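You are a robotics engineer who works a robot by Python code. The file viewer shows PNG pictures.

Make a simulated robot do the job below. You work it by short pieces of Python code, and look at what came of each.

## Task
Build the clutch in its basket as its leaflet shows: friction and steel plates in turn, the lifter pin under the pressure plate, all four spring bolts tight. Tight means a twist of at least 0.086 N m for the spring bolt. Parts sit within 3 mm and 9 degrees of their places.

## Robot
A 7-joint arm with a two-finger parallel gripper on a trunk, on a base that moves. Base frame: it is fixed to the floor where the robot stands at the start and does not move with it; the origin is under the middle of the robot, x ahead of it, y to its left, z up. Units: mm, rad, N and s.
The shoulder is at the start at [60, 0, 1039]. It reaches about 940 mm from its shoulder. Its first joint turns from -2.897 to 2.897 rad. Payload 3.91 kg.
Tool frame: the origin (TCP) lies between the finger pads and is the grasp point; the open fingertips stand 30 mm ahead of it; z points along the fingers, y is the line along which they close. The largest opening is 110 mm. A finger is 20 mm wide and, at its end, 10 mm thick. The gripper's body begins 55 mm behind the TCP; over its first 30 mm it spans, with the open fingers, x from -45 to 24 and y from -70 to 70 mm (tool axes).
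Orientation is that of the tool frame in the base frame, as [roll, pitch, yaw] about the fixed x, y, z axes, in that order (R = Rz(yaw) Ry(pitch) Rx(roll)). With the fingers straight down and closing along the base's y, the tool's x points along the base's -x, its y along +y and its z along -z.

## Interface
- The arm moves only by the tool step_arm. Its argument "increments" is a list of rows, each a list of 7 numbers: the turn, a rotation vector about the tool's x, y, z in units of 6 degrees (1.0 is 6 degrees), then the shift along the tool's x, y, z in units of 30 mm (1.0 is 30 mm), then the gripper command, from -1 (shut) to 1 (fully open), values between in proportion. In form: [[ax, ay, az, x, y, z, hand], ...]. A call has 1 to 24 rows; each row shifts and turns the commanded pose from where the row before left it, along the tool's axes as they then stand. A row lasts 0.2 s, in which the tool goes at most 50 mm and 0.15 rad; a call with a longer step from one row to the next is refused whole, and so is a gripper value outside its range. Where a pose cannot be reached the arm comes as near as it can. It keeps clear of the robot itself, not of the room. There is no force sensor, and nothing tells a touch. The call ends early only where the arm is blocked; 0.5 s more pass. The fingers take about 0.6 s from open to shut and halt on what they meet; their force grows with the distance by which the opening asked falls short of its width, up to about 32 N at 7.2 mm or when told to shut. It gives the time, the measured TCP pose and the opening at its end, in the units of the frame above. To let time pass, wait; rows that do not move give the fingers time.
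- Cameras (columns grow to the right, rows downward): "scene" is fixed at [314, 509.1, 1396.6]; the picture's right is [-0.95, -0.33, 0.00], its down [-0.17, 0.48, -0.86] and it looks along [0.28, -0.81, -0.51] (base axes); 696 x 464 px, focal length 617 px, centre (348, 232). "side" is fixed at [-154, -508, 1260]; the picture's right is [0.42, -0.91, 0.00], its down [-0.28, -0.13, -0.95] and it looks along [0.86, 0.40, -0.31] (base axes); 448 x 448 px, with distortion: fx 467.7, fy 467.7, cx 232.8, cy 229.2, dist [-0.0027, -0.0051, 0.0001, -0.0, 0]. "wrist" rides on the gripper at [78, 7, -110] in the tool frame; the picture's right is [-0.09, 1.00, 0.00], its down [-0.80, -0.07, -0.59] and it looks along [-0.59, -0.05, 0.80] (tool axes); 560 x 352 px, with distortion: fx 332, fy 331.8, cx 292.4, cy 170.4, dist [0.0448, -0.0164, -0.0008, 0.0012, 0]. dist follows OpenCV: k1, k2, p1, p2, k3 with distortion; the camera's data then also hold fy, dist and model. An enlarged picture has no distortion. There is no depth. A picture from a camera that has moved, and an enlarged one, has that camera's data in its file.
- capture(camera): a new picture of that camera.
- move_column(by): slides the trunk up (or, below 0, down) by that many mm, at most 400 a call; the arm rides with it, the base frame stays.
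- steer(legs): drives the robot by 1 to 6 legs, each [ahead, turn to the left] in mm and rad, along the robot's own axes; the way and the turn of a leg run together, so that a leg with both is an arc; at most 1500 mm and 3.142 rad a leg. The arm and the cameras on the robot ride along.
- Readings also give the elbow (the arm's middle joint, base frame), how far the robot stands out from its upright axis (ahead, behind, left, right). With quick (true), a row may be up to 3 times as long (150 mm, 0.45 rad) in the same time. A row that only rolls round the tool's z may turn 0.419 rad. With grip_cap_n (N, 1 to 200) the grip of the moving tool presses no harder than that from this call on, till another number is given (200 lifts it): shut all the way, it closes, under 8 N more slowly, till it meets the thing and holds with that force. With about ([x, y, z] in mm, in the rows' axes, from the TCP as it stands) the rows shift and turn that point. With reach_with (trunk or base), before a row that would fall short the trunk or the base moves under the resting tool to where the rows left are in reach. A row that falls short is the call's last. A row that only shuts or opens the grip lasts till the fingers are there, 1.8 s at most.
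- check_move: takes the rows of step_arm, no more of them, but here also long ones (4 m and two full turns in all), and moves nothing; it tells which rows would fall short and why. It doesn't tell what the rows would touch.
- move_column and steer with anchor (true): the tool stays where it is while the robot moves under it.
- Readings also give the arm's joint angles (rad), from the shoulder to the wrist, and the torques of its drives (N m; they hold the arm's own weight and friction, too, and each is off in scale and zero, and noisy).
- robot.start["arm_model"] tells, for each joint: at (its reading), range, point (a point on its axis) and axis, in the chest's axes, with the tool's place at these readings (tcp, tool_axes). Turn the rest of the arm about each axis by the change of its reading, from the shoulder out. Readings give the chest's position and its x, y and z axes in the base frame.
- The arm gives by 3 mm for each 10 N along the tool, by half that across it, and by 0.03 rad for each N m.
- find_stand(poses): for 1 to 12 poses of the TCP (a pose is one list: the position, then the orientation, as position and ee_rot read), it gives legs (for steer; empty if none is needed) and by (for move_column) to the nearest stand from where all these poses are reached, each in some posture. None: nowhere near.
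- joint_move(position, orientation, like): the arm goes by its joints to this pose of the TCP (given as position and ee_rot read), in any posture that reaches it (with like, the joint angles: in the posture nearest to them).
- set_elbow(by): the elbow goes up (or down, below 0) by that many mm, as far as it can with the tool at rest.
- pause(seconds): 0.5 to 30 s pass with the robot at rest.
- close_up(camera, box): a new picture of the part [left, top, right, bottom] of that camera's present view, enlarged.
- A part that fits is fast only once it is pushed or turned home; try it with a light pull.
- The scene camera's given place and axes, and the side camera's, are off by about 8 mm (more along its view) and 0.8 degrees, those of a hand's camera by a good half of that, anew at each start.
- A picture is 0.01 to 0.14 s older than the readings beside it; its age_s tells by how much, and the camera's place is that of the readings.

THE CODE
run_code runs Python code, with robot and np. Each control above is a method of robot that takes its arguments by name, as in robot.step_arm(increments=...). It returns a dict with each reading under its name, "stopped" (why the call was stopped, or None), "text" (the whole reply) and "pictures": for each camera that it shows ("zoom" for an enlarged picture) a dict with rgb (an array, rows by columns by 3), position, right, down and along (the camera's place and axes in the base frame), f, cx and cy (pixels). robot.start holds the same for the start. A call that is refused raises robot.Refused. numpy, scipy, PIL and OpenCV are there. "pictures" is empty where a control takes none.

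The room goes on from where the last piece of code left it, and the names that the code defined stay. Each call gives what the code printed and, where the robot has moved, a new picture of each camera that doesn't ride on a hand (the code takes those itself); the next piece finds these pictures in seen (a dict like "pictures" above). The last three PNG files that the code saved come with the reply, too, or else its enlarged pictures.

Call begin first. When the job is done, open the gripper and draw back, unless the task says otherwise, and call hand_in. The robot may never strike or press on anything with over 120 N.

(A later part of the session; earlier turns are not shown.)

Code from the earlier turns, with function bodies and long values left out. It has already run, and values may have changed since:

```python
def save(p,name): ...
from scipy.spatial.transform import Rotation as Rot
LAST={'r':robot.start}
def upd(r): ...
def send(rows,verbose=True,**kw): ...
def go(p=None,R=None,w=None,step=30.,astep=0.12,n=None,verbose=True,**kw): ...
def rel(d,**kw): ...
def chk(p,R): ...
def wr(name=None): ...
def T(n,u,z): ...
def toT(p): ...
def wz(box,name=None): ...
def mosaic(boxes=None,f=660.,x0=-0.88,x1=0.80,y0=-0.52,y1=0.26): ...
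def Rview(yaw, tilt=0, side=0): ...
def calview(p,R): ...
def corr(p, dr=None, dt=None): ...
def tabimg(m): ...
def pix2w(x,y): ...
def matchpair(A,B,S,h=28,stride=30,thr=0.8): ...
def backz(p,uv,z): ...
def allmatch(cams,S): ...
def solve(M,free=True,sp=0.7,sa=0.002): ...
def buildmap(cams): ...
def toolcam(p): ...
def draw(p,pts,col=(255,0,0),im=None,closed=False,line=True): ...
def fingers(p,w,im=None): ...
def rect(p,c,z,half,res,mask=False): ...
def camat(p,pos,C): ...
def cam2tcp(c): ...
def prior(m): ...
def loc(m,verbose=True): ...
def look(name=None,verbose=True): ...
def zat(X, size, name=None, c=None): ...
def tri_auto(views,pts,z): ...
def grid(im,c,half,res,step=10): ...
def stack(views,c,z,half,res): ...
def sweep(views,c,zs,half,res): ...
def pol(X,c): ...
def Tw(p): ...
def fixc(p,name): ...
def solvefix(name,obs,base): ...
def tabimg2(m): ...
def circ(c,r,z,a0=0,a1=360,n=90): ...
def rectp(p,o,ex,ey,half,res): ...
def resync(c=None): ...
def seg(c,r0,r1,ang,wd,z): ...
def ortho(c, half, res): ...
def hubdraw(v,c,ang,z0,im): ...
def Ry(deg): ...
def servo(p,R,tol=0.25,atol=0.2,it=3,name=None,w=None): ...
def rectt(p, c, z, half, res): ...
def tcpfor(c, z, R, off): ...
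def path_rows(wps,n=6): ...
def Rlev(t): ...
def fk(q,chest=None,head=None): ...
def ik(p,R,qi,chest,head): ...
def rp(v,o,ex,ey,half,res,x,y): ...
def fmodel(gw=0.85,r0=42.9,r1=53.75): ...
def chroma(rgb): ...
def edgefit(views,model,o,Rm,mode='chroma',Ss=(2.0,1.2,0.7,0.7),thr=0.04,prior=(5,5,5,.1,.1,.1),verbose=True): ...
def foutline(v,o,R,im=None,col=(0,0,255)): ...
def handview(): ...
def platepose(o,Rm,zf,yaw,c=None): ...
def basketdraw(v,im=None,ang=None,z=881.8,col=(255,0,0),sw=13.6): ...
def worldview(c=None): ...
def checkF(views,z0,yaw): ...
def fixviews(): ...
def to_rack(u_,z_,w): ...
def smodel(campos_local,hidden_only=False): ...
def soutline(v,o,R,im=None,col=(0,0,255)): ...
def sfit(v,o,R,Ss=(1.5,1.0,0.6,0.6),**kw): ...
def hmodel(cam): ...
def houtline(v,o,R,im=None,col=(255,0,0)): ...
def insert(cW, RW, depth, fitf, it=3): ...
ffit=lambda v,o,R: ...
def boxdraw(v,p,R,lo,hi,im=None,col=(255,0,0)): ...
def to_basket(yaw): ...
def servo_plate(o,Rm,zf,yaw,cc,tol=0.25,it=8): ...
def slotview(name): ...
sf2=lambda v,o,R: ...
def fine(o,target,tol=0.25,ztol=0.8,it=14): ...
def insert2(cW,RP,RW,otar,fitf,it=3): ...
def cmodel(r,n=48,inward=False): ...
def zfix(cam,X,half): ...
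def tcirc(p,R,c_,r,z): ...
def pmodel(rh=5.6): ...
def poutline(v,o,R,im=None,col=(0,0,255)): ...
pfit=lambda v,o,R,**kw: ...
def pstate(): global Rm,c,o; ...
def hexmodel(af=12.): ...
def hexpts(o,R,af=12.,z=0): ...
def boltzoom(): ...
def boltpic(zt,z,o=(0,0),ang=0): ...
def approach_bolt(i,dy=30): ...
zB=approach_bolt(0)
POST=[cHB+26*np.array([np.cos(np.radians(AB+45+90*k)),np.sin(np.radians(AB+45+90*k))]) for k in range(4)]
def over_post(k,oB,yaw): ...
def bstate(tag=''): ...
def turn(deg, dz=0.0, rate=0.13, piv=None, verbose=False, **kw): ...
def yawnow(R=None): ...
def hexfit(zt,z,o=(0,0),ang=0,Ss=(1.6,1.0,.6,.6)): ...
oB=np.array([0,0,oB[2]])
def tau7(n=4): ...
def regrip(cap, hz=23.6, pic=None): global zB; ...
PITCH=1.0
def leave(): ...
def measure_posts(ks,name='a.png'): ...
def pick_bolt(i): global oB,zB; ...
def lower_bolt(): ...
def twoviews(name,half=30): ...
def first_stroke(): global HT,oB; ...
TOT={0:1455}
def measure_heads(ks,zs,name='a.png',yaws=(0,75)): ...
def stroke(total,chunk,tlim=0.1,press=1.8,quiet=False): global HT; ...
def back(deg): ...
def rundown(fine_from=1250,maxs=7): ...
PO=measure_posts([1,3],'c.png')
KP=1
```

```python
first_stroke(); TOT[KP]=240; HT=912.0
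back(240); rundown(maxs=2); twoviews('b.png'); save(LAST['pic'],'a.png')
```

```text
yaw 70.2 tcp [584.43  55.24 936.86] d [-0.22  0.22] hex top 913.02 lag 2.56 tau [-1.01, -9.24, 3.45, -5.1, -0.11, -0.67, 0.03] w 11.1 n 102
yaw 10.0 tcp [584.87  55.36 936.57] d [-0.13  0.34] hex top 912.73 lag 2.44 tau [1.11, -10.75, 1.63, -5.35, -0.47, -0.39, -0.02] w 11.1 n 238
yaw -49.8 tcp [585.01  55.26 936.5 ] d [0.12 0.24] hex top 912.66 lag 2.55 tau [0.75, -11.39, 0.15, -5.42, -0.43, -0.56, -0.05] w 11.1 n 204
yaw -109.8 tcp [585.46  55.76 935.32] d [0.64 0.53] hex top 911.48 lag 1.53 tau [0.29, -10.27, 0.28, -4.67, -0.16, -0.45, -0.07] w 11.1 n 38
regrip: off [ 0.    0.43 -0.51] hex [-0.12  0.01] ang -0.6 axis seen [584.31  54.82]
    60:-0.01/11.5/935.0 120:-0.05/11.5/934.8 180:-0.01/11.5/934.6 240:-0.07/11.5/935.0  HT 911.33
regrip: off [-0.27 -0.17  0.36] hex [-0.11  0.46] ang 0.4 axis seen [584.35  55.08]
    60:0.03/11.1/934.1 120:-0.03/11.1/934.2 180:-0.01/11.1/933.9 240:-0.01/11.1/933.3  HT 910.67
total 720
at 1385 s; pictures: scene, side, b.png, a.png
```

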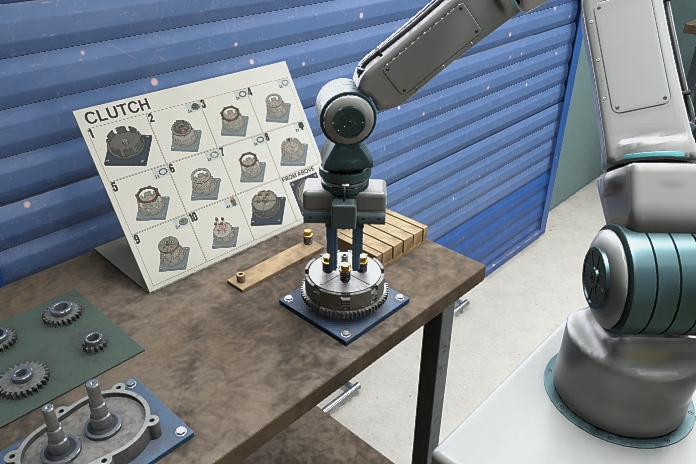

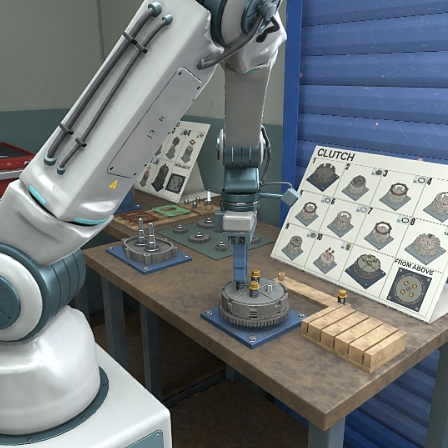

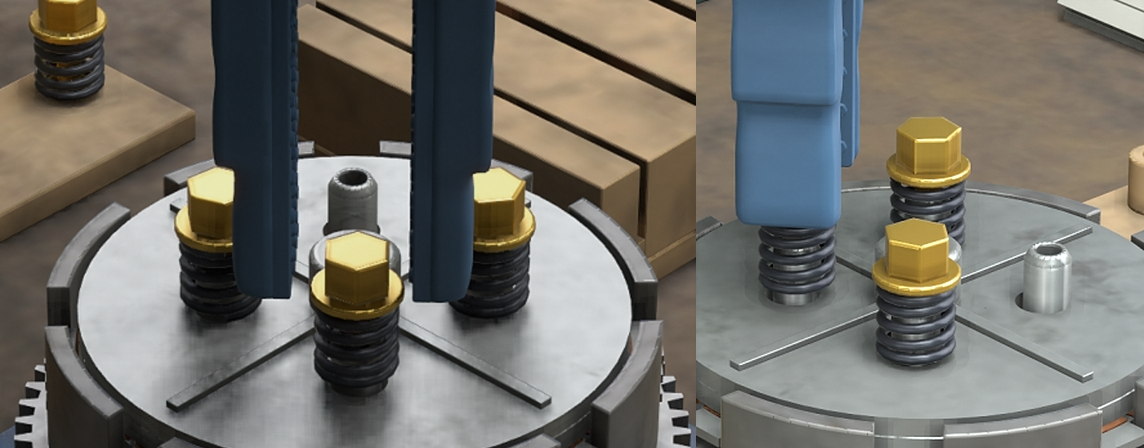

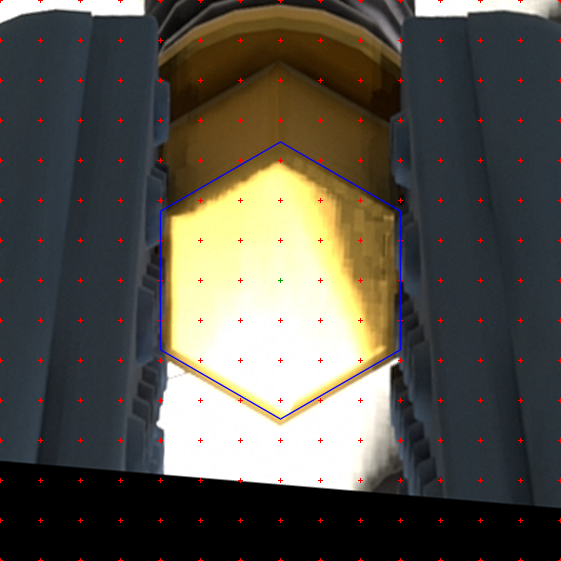

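```python
rundown(fine_from=1250,maxs=4); twoviews('b.png'); save(LAST['pic'],'a.png')
```

```text
regrip: off [ 0.06 -0.61  0.35] hex [0.36 1.05] ang -0.8 axis seen [583.89  54.72]
    60:-0.01/11.4/934.7 120:-0.01/11.4/932.5 180:-0.01/11.4/932.3 240:0.01/11.4/932.1  HT 910.00
regrip: off [ 0.05 -0.49 -0.73] hex [0.37 0.23] ang -0.5 axis seen [584.39  55.22]
    60:0.01/11.1/933.7 120:-0.06/11.1/933.4 180:-0.01/11.2/933.3 240:-0.06/11.2/933.2  HT 909.33
regrip: off [-0.23 -0.48 -0.69] hex [-0.13  0.56] ang -0.5 axis seen [584.3   55.35]
    20:-0.02/11.5/933.4 40:-0.02/11.5/933.4 60:-0.01/11.5/933.3 80:-0.01/11.5/933.0 100:-0.01/11.5/933.0 120:-0.01/11.5/931.6 140:-0.01/11.5/931.6 160:-0.01/11.5/931.5 180:0.01/11.5/931.3 200:-0.08/11.5/931.2 220:0.01/11.5/931.6 240:0.08/11.1/931.5  HT 908.67
regrip: off [-0.17  0.5   0.84] hex [-0.88 -0.63] ang 0.3 axis seen [584.5   55.69]
    20:0.09/11.5/931.7 40:0.06/12.6/931.3 | RESISTANCE HT 908.56
total 1480
at 1475 s; pictures: scene, side, b.png, a.png
```

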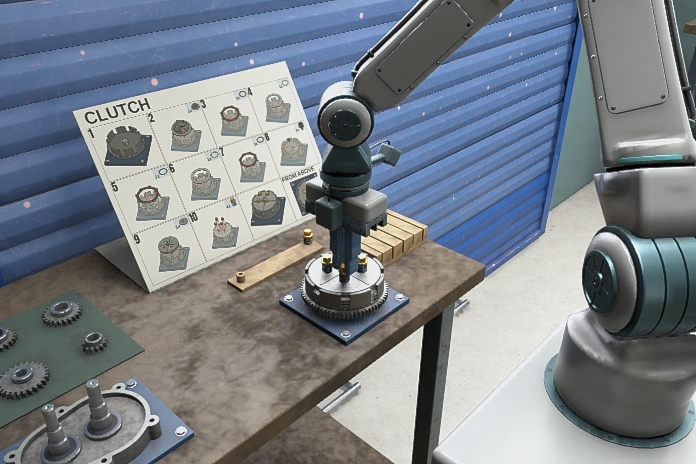

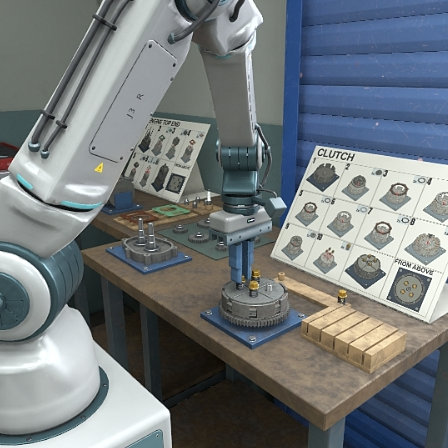

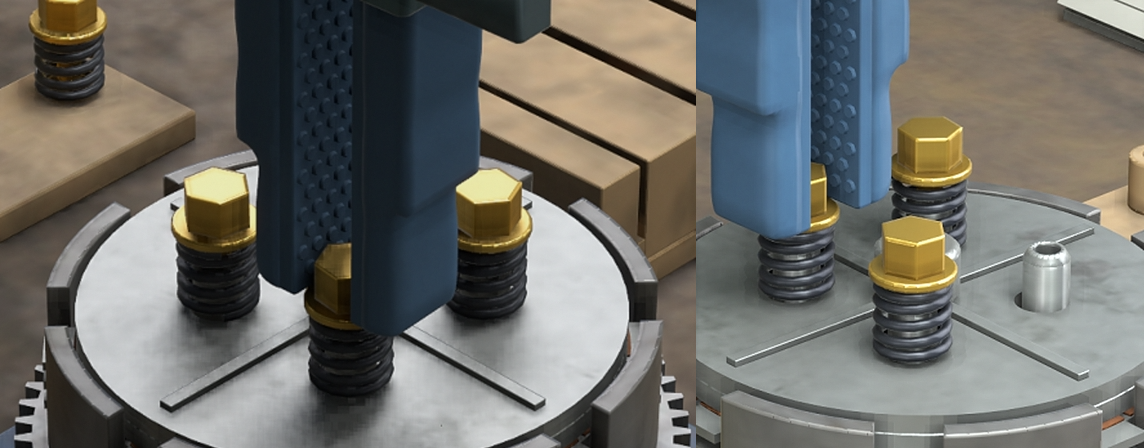

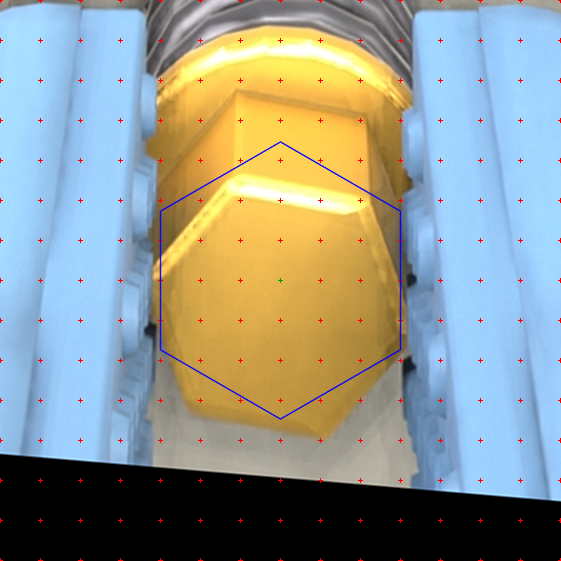

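```python
leave(); PO=measure_posts([3],'c.png'); POST[3]=PO[3][:2]
pick_bolt(3)
```

```text
post 3 [619.81  16.95 894.  ] [0.12 0.12]
servo 0 n 51 err [ 0.49 -0.32  1.18] [ 0.08  0.16 -0.19]
servo 0 n 47 err [-1.51  0.49  0.27] [0.06 0.14 0.33]
servo 1 n 43 err [ 0.09  0.34 -1.1 ] [-0.31 -0.21 -0.15]
tcp [762.99 -41.96 878.2 ] hex top at tool z 22.19788548841052
hex [ 0.25 -0.01 22.2 ] 0.7925891936354714
at [ 681.3 -347.7  878.6] err [ 0.13 -1.4   0.4 ] [ 0.06 -0.04  0.03] grip 11.3 tau [-0.31, -19.68, 4.75, -5.23, -0.01, -0.04, -0.01]
at [ 681.4 -347.7  966.1] err [ 0.23 -1.4  -0.1 ] [0.04 0.07 0.03] grip 11.3 tau [-0.19, -18.53, 4.65, -6.19, 0.07, 0.07, -0.01]
in hand [ 0.34  0.24 22.2 ] 0.5005583288114448
at 1498 s; pictures: scene, side, c.png, a.png
```

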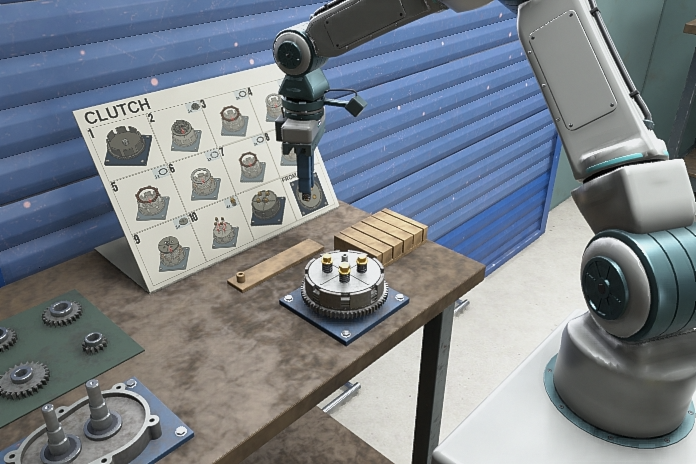

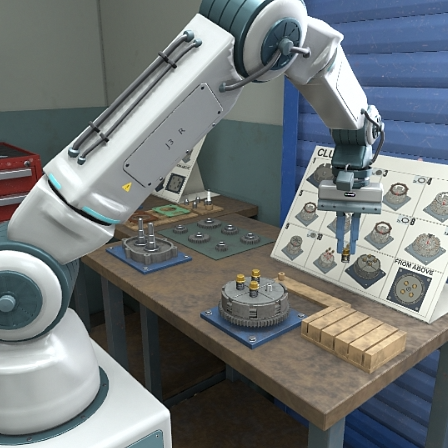

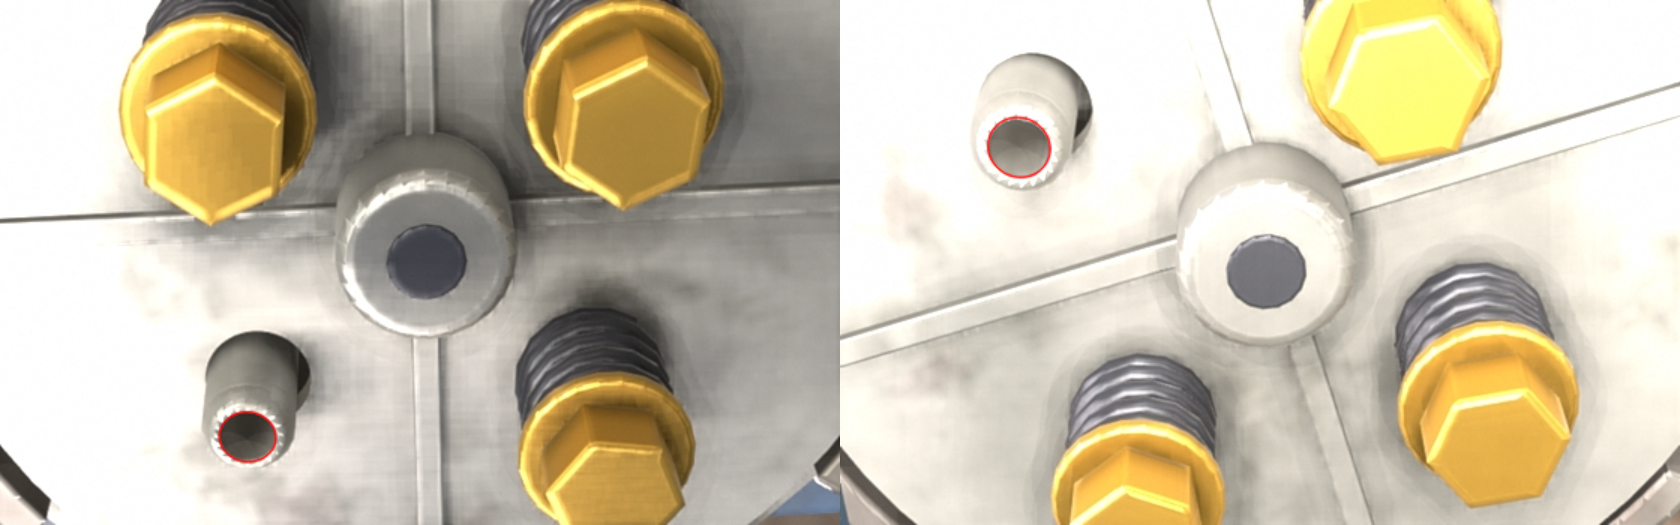

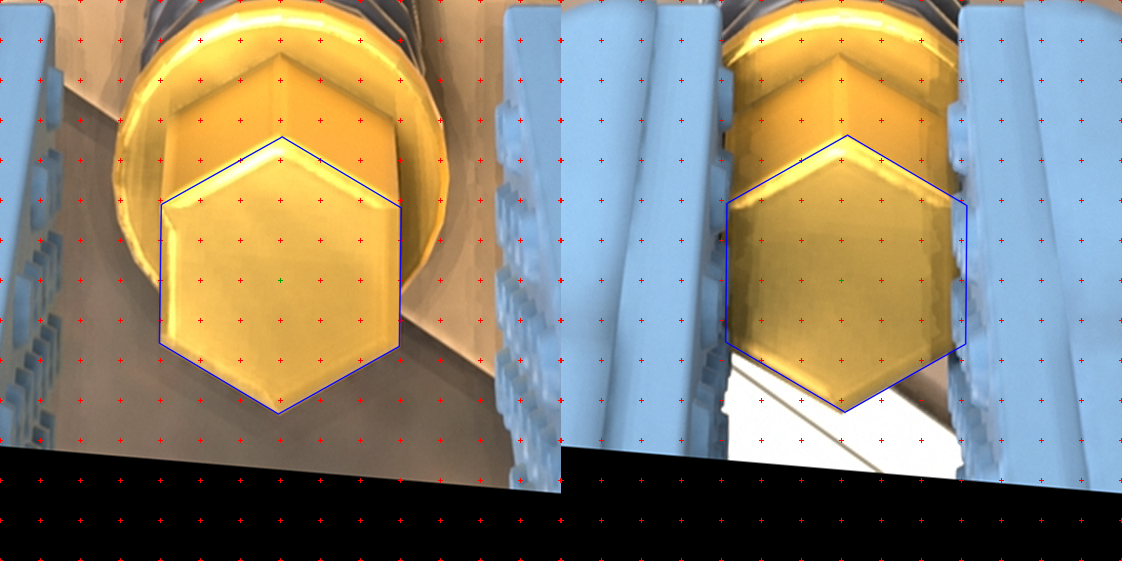

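```python
KP=3; c=over_post(KP,oB,130); t=lower_bolt()
twoviews('b.png'); save(boltpic(boltzoom(),zB,oB),'a.png')
```

```text
plate err [-0.82 -0.1   0.29] [ 0.37 -0.03  0.03] n 212
plate err [-0.21 -0.8   0.11] [ 0.37 -0.08  0.02] n 228
plate err [-0.36  0.38 -0.56] [-0.35  0.01  0.03] n 186
plate err [ 0.4  -0.36  0.35] [-0.35 -0.    0.03] n 184
err [ 0.4  -0.36  0.55] 184
err [-0.25  0.35  0.52] 172
err [-0.23  0.4   0.41] 176
err [ 0.46 -0.29  0.31] 173
err [-0.87 -0.21  0.02] 197
err [-0.02  0.42  0.2 ] 170
err [-0.09  0.47 -0.03] 193
err [ 0.09 -0.79 -0.26] 172
err [ 0.12 -0.83  0.66] 196
err [0.28 0.67 0.37] 180
err [-0.4  -0.    1.35] 173
err [ 0.3  -0.63  0.18] 188
err [ 0.23 -0.66  0.11] 173
err [-0.29  0.12 -0.98] 177
final [0.52 0.74 0.11]
0 tcp [619.08  17.46 944.02] d [-0.5  -0.04] hex top 921.82 lag 0.52 tau [-0.6, -12.03, 5.61, -4.49, -0.08, -0.08, 0.04] w 11.3 n 171
1 tcp [619.07  17.33 942.35] d [-0.5  -0.18] hex top 920.15 lag 0.44 tau [-0.72, -12.02, 5.43, -4.56, -0.13, -0.05, 0.08] w 11.3 n 188
2 tcp [619.21  17.21 939.78] d [-0.4  -0.27] hex top 917.58 lag -0.53 tau [-0.57, -12.28, 5.51, -4.45, -0.06, -0.06, 0.04] w 11.3 n 189
3 tcp [619.77  17.9  938.31] d [0.18 0.41] hex top 916.11 lag -0.39 tau [-0.58, -12.11, 5.72, -4.94, -0.03, 0.04, 0.0] w 11.3 n 180
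4 tcp [619.62  17.66 936.82] d [0.03 0.18] hex top 914.63 lag -0.28 tau [0.31, -12.93, 5.89, -4.16, -0.07, 0.05, -0.04] w 11.3 n 202
5 tcp [619.36  17.22 935.54] d [-0.23 -0.27] hex top 913.34 lag 0.03 tau [-0.78, -11.74, 5.31, -4.51, -0.02, -0.06, -0.04] w 11.3 n 200
6 tcp [619.61  17.06 935.26] d [ 0.   -0.39] hex top 913.06 lag 1.35 tau [-0.95, -11.16, 4.64, -3.42, 0.05, -0.13, 0.07] w 11.3 n 163
7 tcp [619.83  17.16 935.2 ] d [ 0.2  -0.36] hex top 913.00 lag 2.89 tau [-1.3, -10.04, 4.77, -3.63, 0.04, -0.59, 0.04] w 11.3 n 179
at 1525 s; pictures: scene, side, b.png, a.png
```

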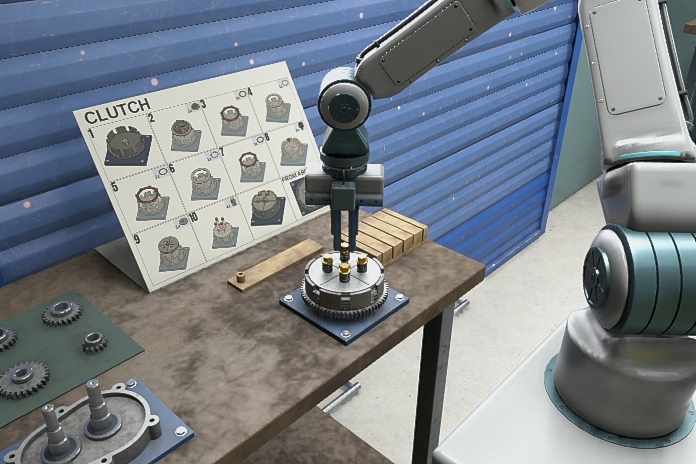

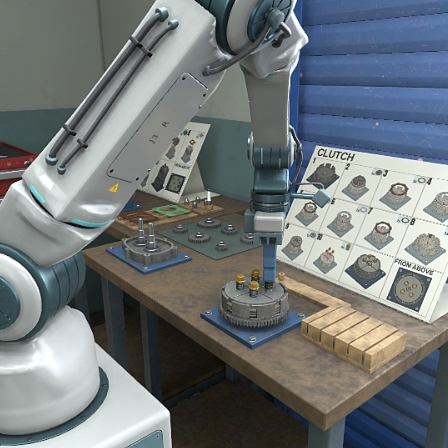

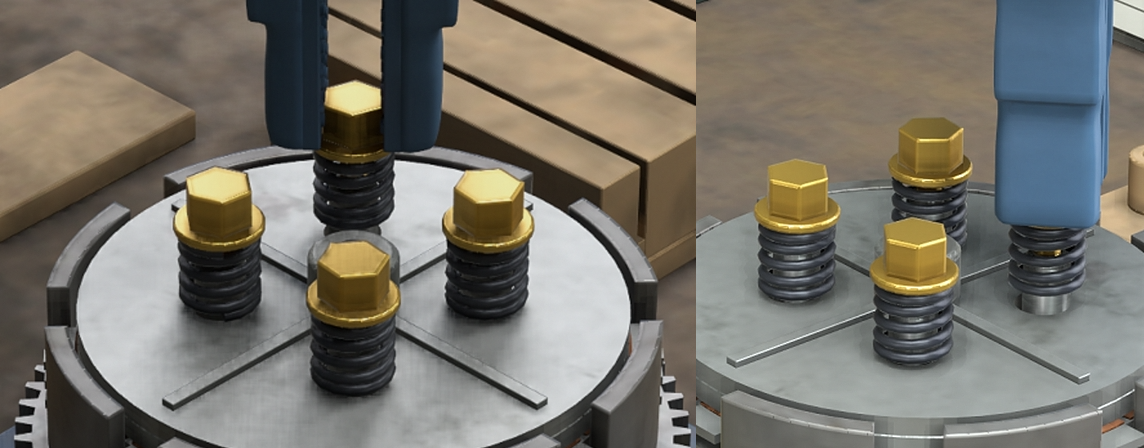

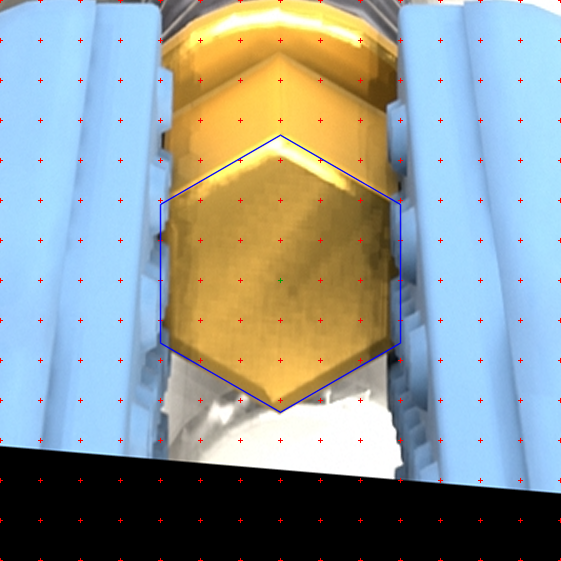

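```python
first_stroke(); TOT[KP]=240; HT=912.0
back(240); rundown(maxs=2); twoviews('b.png'); save(LAST['pic'],'a.png')
```

```text
yaw 70.2 tcp [619.97  18.03 935.11] d [-0.06  0.55] hex top 912.91 lag 2.17 tau [-1.09, -11.17, 3.38, -3.96, 0.16, -0.24, 0.03] w 11.3 n 105
yaw 10.2 tcp [620.18  17.61 934.57] d [-0.18  0.37] hex top 912.37 lag 1.80 tau [-0.36, -11.03, 1.48, -5.02, -0.17, -0.32, 0.02] w 11.3 n 117
yaw -50.0 tcp [620.66  17.1  934.38] d [0.32 0.41] hex top 912.18 lag 1.78 tau [-0.04, -11.62, 0.6, -5.07, -0.12, -0.35, -0.06] w 11.3 n 210
yaw -110.1 tcp [620.45  17.21 933.5 ] d [0.67 0.45] hex top 911.30 lag 1.07 tau [-0.35, -12.06, 0.36, -4.84, -0.03, 0.01, -0.04] w 11.3 n 27
regrip: off [ 0.07 -0.13 -0.36] hex [ 0.57 -0.58] ang -0.5 axis seen [620.54  16.96]
    60:-0.01/11.3/934.8 120:0.00/11.3/934.5 180:-0.02/11.3/934.9 240:0.00/11.3/934.7  HT 911.33
regrip: off [-0.45 -0.38  0.55] hex [0.66 0.92] ang -0.7 axis seen [619.9   16.21]
    60:-0.02/11.3/934.0 120:-0.02/11.3/933.8 180:-0.01/11.3/934.2 240:-0.03/11.3/934.0  HT 910.67
total 720
at 1594 s; pictures: scene, side, b.png, a.png
```

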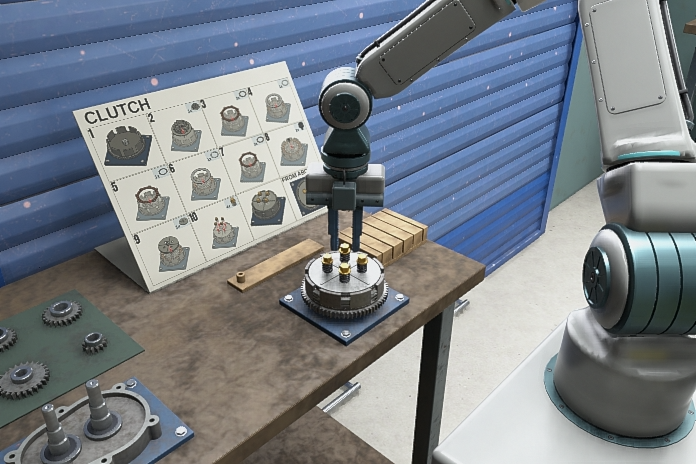

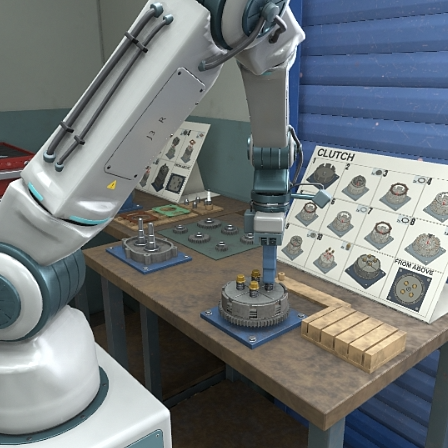

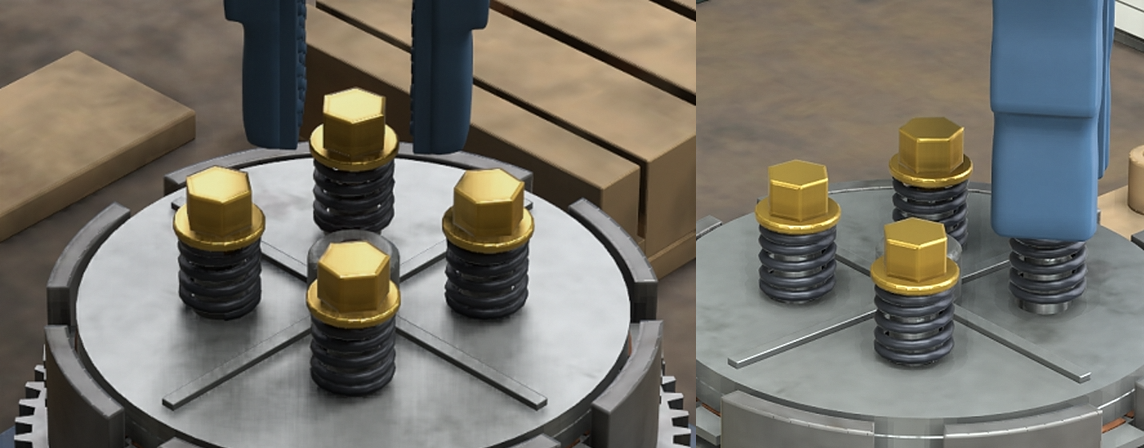

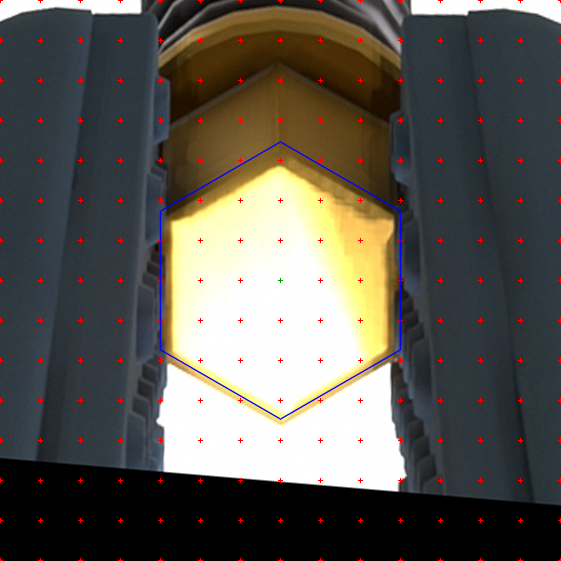

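```python
print(KP,TOT,HT,yawnow())
```

```text
3 {0: 1455, 2: 1480, 1: 1480, 3: 720} 910.6666666666667 129.65926131007149
at 1594 s; pictures: none, as the robot has not moved
```

```python
rundown(fine_from=1250,maxs=4)
save(LAST['pic'],'a.png')
print(yawnow(),HT)
```

```text
regrip: off [ 0.4   0.42 -0.76] hex [-0.12 -0.53] ang -0.7 axis seen [619.78  16.95]
    60:0.00/11.2/934.5 120:-0.01/11.2/932.7 180:-0.03/11.2/932.4 240:-0.01/11.2/933.4  HT 910.00
regrip: off [ 0.31 -0.53 -0.59] hex [1.23 0.3 ] ang -1.0 axis seen [620.02  16.27]
    60:-0.02/11.2/933.3 120:-0.01/11.2/933.0 180:0.00/11.2/932.8 240:-0.01/11.2/932.6  HT 909.33
regrip: off [ 0.38 -0.31 -0.5 ] hex [ 0.99 -0.38] ang 0.1 axis seen [620.27  16.67]
    20:-0.01/11.3/932.4 40:0.01/11.3/932.3 60:-0.01/11.3/932.2 80:0.01/11.3/932.1 100:0.02/11.3/932.1 120:0.01/11.3/932.8 140:0.01/11.3/932.7 160:0.00/11.3/932.6 180:-0.03/11.3/932.5 200:0.01/11.3/932.5 220:0.00/11.3/932.4 240:0.07/11.3/932.3  HT 908.67
regrip: off [0.55 0.02 0.29] hex [ 0.79 -0.81] ang 0.1 axis seen [620.38  16.85]
    20:0.09/11.4/932.3 40:0.03/12.6/930.8 | RESISTANCE HT 908.56
total 1480
92.18782150851564 908.5555555555558
at 1682 s; pictures: scene, side, a.png
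```

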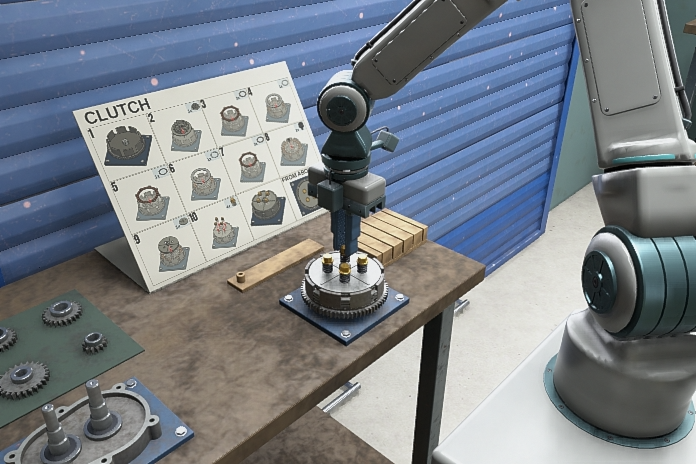

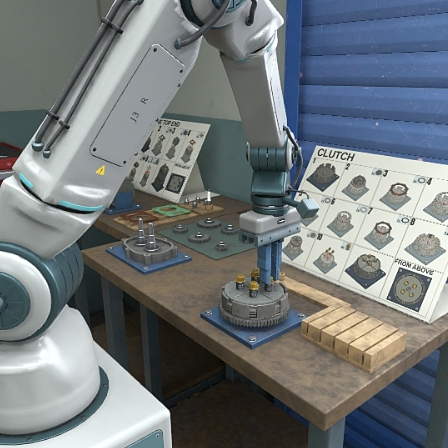

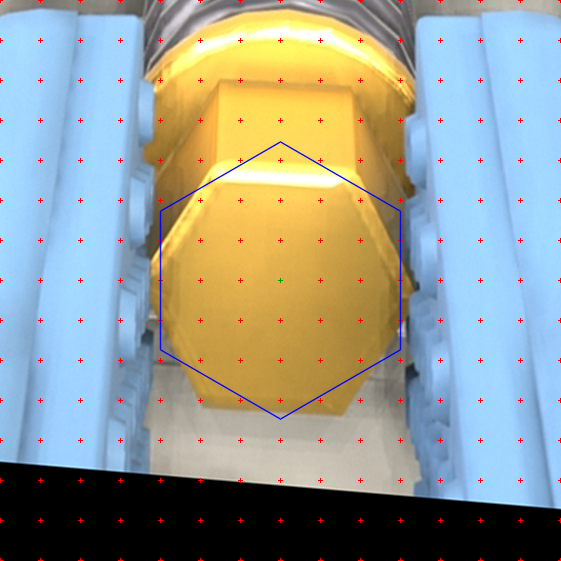

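```python
go(w=21,n=6,verbose=False); rel([0,0,0.8],verbose=False); turn(-27,rate=0.1)
HT=908.62
upd(robot.pause(seconds=0.5)); c=look(verbose=False); p,R=cam2tcp(c); print(c['nloc'],toT(p),yawnow(R))
zt=boltzoom(); oo,a=hexfit(zt,p[2]-HT,(R.T@(T(*POST[KP],HT)-p))[:2]); print(oo,a)
save(boltpic(zt,p[2]-HT,oo,a),'a.png')
print([round(tau7(4),3) for i in range(3)])
```

```text
126 [620.45  16.85 932.87] 118.95165025889452
[-0.81  0.74 24.25] -0.6125591713292089
[np.float64(-0.015), np.float64(-0.018), np.float64(-0.01)]
at 1689 s; pictures: scene, side, a.png
```

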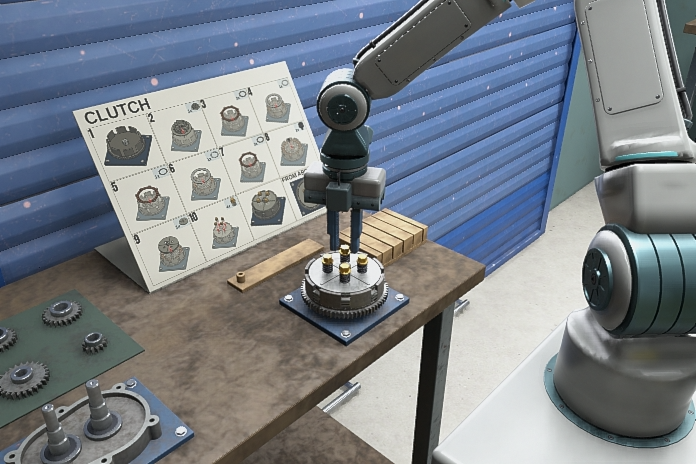

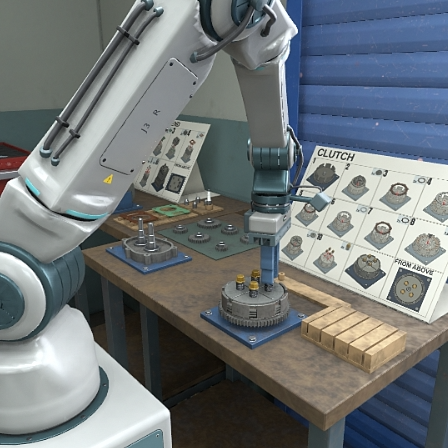

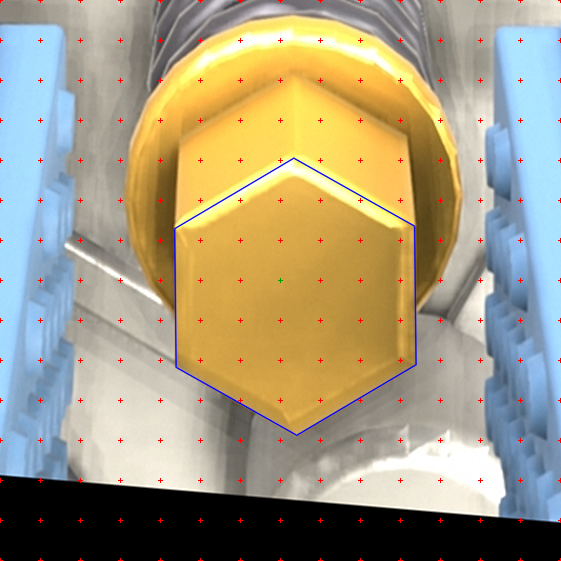

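```python
def tighten(target=0.17,step=4,maxdeg=48,press=1.5,cap=28):
    regrip(cap)
    rel([0,0,-press],verbose=False); w0=LAST['r']['grip_width']
    c=look(verbose=False); p,R=cam2tcp(c); y0=yawnow(R)
    zt=boltzoom(); o0,a0=hexfit(zt,p[2]-HT); zz=p[2]-HT
    print('start yaw %.1f w %.2f z %.2f hex ang %.1f tau %.3f'%(y0,w0,p[2],a0,tau7(3)))
    done=0; oo,a=o0,a0; log=[]
    while done<maxdeg:
        turn(step,-PITCH*step/360); done+=step
        tq=tau7(4); r=LAST['r']; zt=boltzoom(); oo,a=hexfit(zt,zz,oo[:2],a)
        yy=yawnow(Rot.from_euler('xyz',r['ee_rot']).as_matrix())
        print('  %d: tau %.3f w %.2f z %.1f yaw %.1f hex ang %.1f'%(done,tq,r['grip_width'],r['position'][2],yy,a)); log.append((done,tq,a))
        if tq>target or r['grip_width']>w0+0.6: break
    LAST['pic']=boltpic(zt,zz,oo,a)
    return log
LOG={}
LOG[3]=tighten()
save(LAST['pic'],'a.png')
```

```text
regrip: off [-0.48  0.11 -0.51] hex [-0.65  0.73] ang -0.7 axis seen [619.33  16.98]
start yaw 119.1 w 10.60 z 932.66 hex ang -1.0 tau -0.003
  4: tau 0.080 w 10.70 z 932.4 yaw 115.3 hex ang -1.2
  8: tau 0.108 w 10.70 z 932.4 yaw 111.3 hex ang -1.5
  12: tau 0.062 w 10.70 z 931.9 yaw 107.0 hex ang -4.0
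  16: tau 0.112 w 10.70 z 931.9 yaw 103.1 hex ang -2.2
  20: tau 0.110 w 10.70 z 931.8 yaw 99.4 hex ang -2.6
  24: tau 0.128 w 10.70 z 931.8 yaw 95.2 hex ang -2.4
  28: tau 0.103 w 10.70 z 931.8 yaw 91.2 hex ang -2.3
  32: tau 0.105 w 11.20 z 931.8 yaw 87.3 hex ang -2.0
  36: tau 0.110 w 11.20 z 931.8 yaw 83.2 hex ang -6.8
  40: tau 0.120 w 11.20 z 931.8 yaw 79.5 hex ang -4.0
  44: tau 0.125 w 11.20 z 931.8 yaw 75.3 hex ang -7.1
  48: tau 0.120 w 11.20 z 931.8 yaw 71.2 hex ang -4.6
at 1714 s; pictures: scene, side, a.png
```

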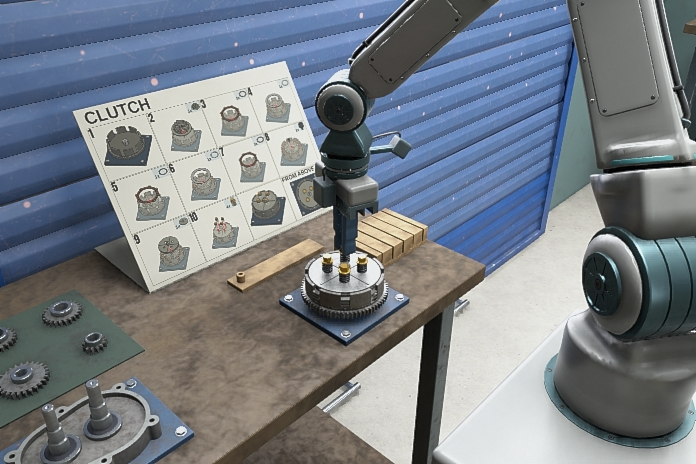

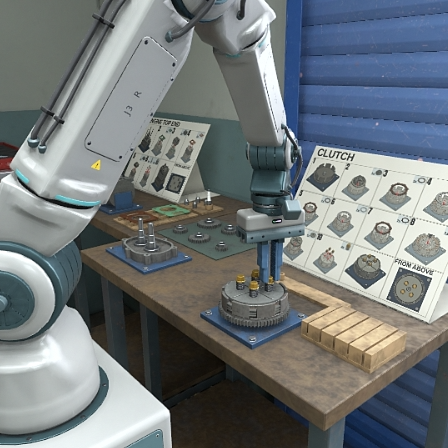

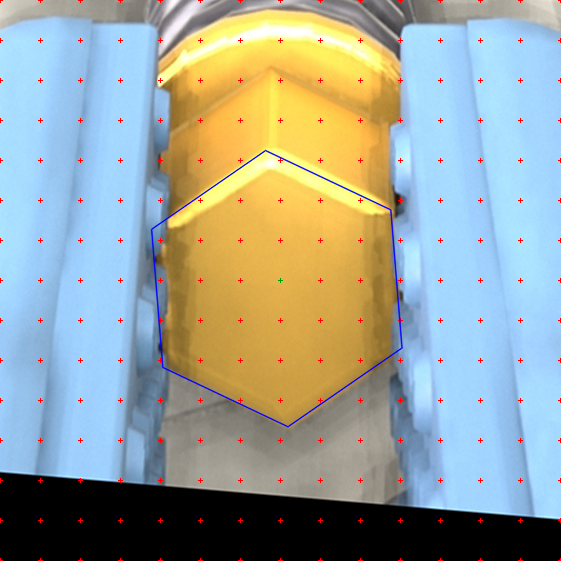

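```python
def more(target=0.165,step=5,maxdeg=40,ns=8):
    w0=LAST['r']['grip_width']; done=0; log=[]
    while done<maxdeg:
        turn(step,-PITCH*step/360); done+=step
        tq=tau7(ns); r=LAST['r']
        yy=yawnow(Rot.from_euler('xyz',r['ee_rot']).as_matrix())
        print('  %d: tau %.3f w %.2f z %.1f yaw %.1f'%(done,tq,r['grip_width'],r['position'][2],yy)); log.append((done,tq))
        if tq>target or r['grip_width']>w0+0.6: break
    zt=boltzoom(); LAST['pic']=boltpic(zt,zB)
    return log
print(tau7(10))
more(maxdeg=30); save(LAST['pic'],'a.png')
```

```text
0.06000000000000001
  5: tau 0.099 w 11.30 z 932.7 yaw 66.2
  10: tau 0.094 w 11.30 z 932.7 yaw 61.2
  15: tau 0.098 w 11.40 z 932.6 yaw 56.4
  20: tau 0.086 w 12.20 z 932.4 yaw 51.4
at 1729 s; pictures: scene, side, a.png
```

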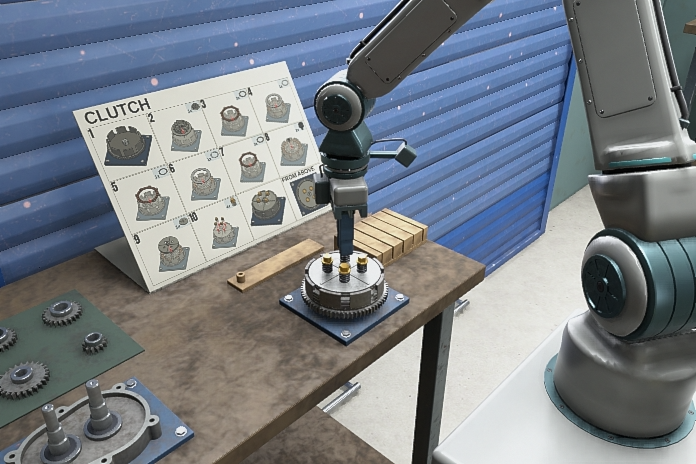

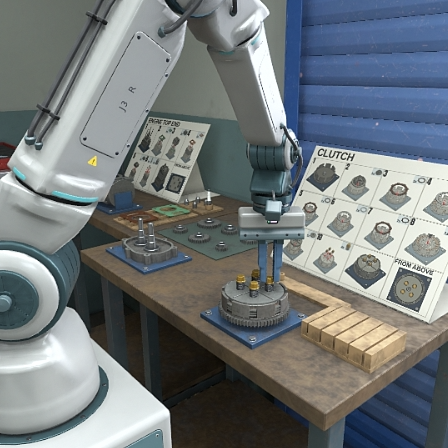

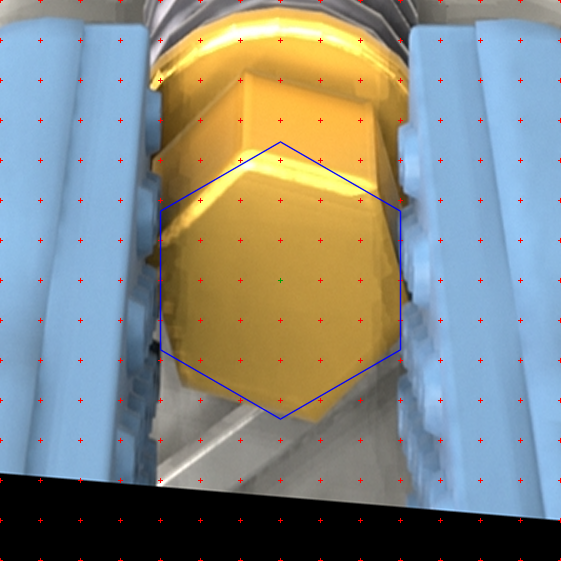

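```python
go(w=21,n=6,verbose=False); rel([0,0,2.0],verbose=False); turn(-75,rate=0.1)
HT=908.47
upd(robot.pause(seconds=0.5)); c=look(verbose=False); p,R=cam2tcp(c); print(c['nloc'],toT(p),yawnow(R))
zt=boltzoom(); oo,a=hexfit(zt,p[2]-HT,(R.T@(T(*POST[KP],HT)-p))[:2]); print(oo,a)
save(boltpic(zt,p[2]-HT,oo,a),'a.png')
v=[tau7(1) for i in range(10)]; print(np.round(v,2),np.mean(v),np.std(v))
print(LAST['r']['text'])
```

```text
141 [620.03  16.61 933.08] 126.08122848581196
[-0.67 -0.13 24.61] -1.3206934182204109
[ 0.   -0.02  0.01  0.01 -0.02 -0.02 -0.01 -0.01 -0.01 -0.01] -0.007999999999999998 0.01077032961426901
time_s: 1737.6
position: [573.8, -236.5, 932.4]
ee_rot: [3.136, 0.002, -1.355]
grip_width: 21.2
joint angles: [0.796, 0.592, 1.051, 2.089, -0.691, 0.866, -1.536]
joint torques: [-0.33, -12.56, 5.18, -4.57, 0.0, 0.04, -0.01]
elbow: [296.7, -284.7, 1342.8]
joints allow a turn about the tool's z of: [6.109, -1.92]
trunk travel left (down, up): [-484.0, 126.0]
robot x, y, heading: [127.0, -58.2, -0.417]
stands out: [543.0, 255.0, 258.0, 258.0]
chest position: [128.8, -56.4, 1040.1]
chest axes: [[0.9138, -0.4061, -0.0001], [0.4061, 0.9138, 0.0], [0.0001, 0.0, 1.0]]
at 1738 s; pictures: scene, side, a.png
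```

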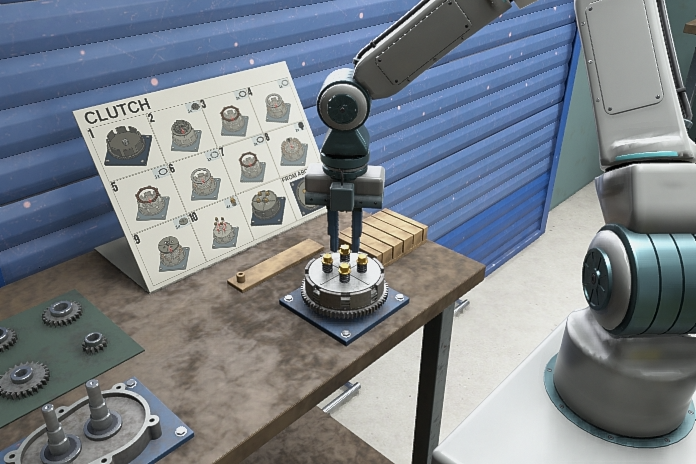

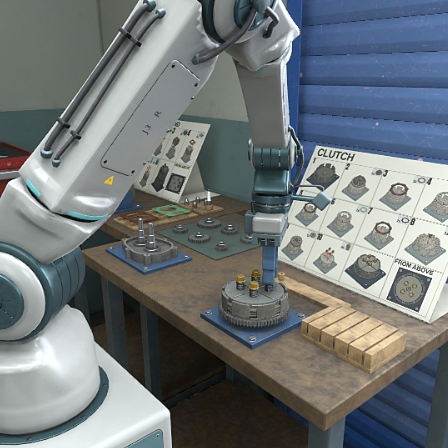

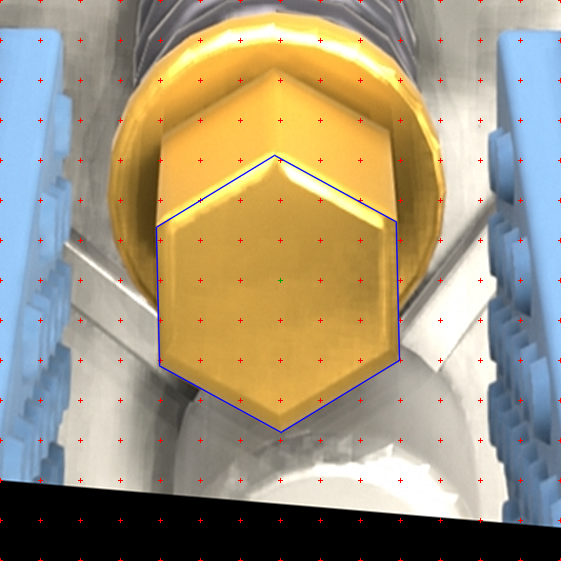

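```python
def tighten2(target=0.16,step=6,maxdeg=42,press=1.5,cap=200,ns=3,grip=True,dw=0.9):
    if grip:
        regrip(cap); rel([0,0,-press],verbose=False)
    w0=LAST['r']['grip_width']
    c=look(verbose=False); p,R=cam2tcp(c); y0=yawnow(R); zz=p[2]-HT
    print('start yaw %.1f w %.2f z %.2f tau %.3f'%(y0,w0,p[2],tau7(2)))
    done=0; log=[]
    while done<maxdeg:
        turn(step,-PITCH*step/360); done+=step
        v=[LAST['r']['joint torques'][6]]+[tau7(1) for i in range(ns-1)]; r=LAST['r']
        yy=yawnow(Rot.from_euler('xyz',r['ee_rot']).as_matrix())
        print('  %d: tau %s mean %.3f w %.2f z %.1f yaw %.1f'%(done,np.round(v,2),np.mean(v),r['grip_width'],r['position'][2],yy)); log.append((done,v))
        if np.mean(v)>target or r['grip_width']>w0+dw: break
    LAST['pic']=boltpic(boltzoom(),zz)
    return log
LOG[3]=tighten2(); save(LAST['pic'],'a.png')
```

```text
regrip: off [-0.01  0.34 -0.16] hex [-1.1  -0.12] ang -0.1 axis seen [619.27  17.68]
start yaw 127.1 w 10.70 z 931.99 tau 0.025
  6: tau [0.18 0.19 0.15] mean 0.173 w 10.80 z 931.1 yaw 121.4
at 1745 s; pictures: scene, side, a.png
```

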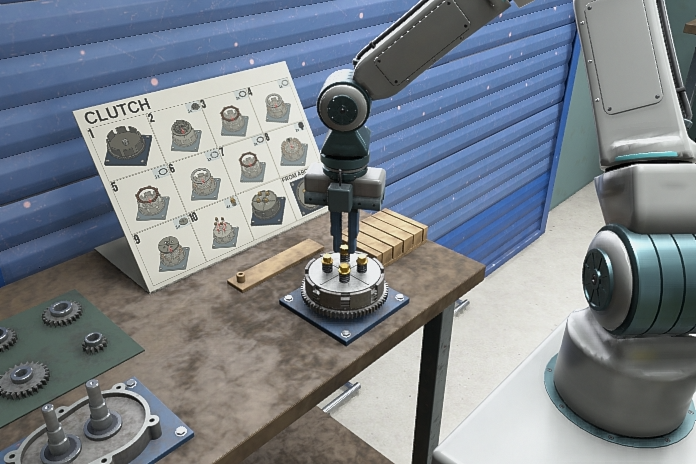

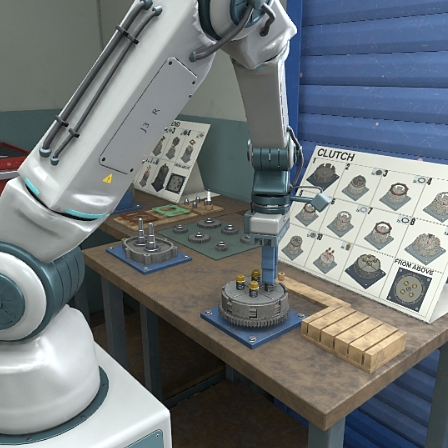

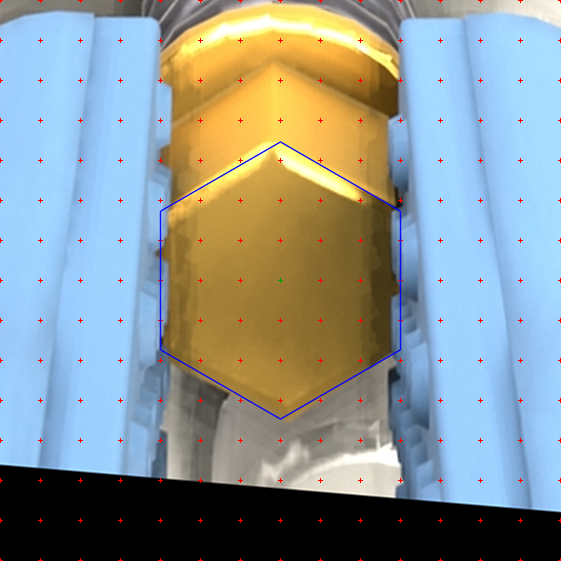

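```python
leave()
def approach(k,yaw,ht=908.62):
    global KP,HT
    KP=k; HT=ht
    go(T(*POST[KP],HT+62),Ry(yaw),w=21,verbose=False)
    go(T(*POST[KP],HT+45),Ry(yaw),verbose=False)
    servo(T(*POST[KP],HT+34),Ry(yaw),it=1)
    go(T(*POST[KP],HT+23.8),Ry(yaw),step=5,verbose=False)
    upd(robot.pause(seconds=0.5)); c=look(verbose=False); p,R=cam2tcp(c); print(c['nloc'],toT(p),yawnow(R))
    zt=boltzoom(); oo,a=hexfit(zt,p[2]-HT,(R.T@(T(*POST[KP],HT)-p))[:2]); print(oo,a)
    save(boltpic(zt,p[2]-HT,oo,a),'a.png')
    return a
a=approach(1,116)
```

```text
servo 0 n 167 err [ 1.05  0.56 -0.47] [-0.07  0.11  0.36]
152 [584.07  54.53 932.83] 115.85912164777352
[-0.88 -0.96 24.21] 4.033215717216191
at 1752 s; pictures: scene, side, a.png
```

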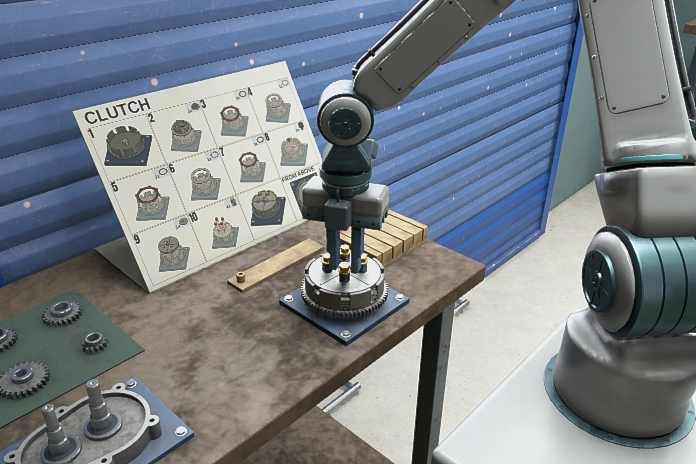

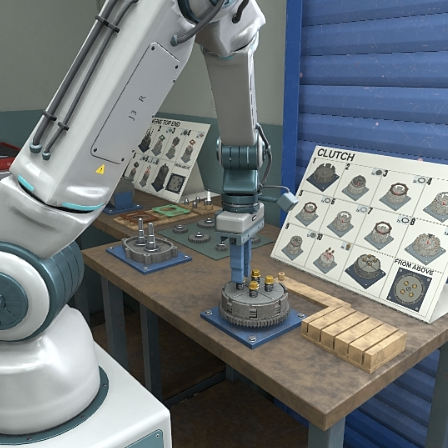

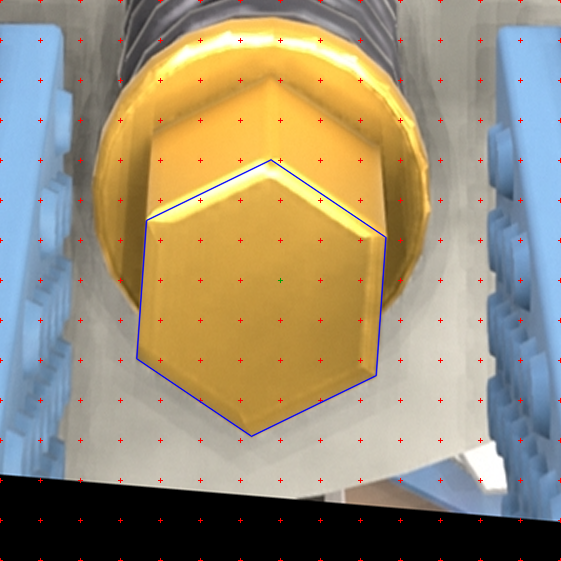

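```python
LOG[1]=tighten2(target=0.155,step=7,maxdeg=70); save(LAST['pic'],'a.png')
```

```text
regrip: off [0.12 0.22 0.13] hex [-0.65 -0.45] ang 0.2 axis seen [584.51  55.6 ]
start yaw 111.8 w 10.90 z 932.23 tau -0.040
  7: tau [0.12 0.16 0.08] mean 0.120 w 10.90 z 933.1 yaw 104.9
  14: tau [0.13 0.21 0.13] mean 0.157 w 10.90 z 933.1 yaw 97.7
at 1759 s; pictures: scene, side, a.png
```

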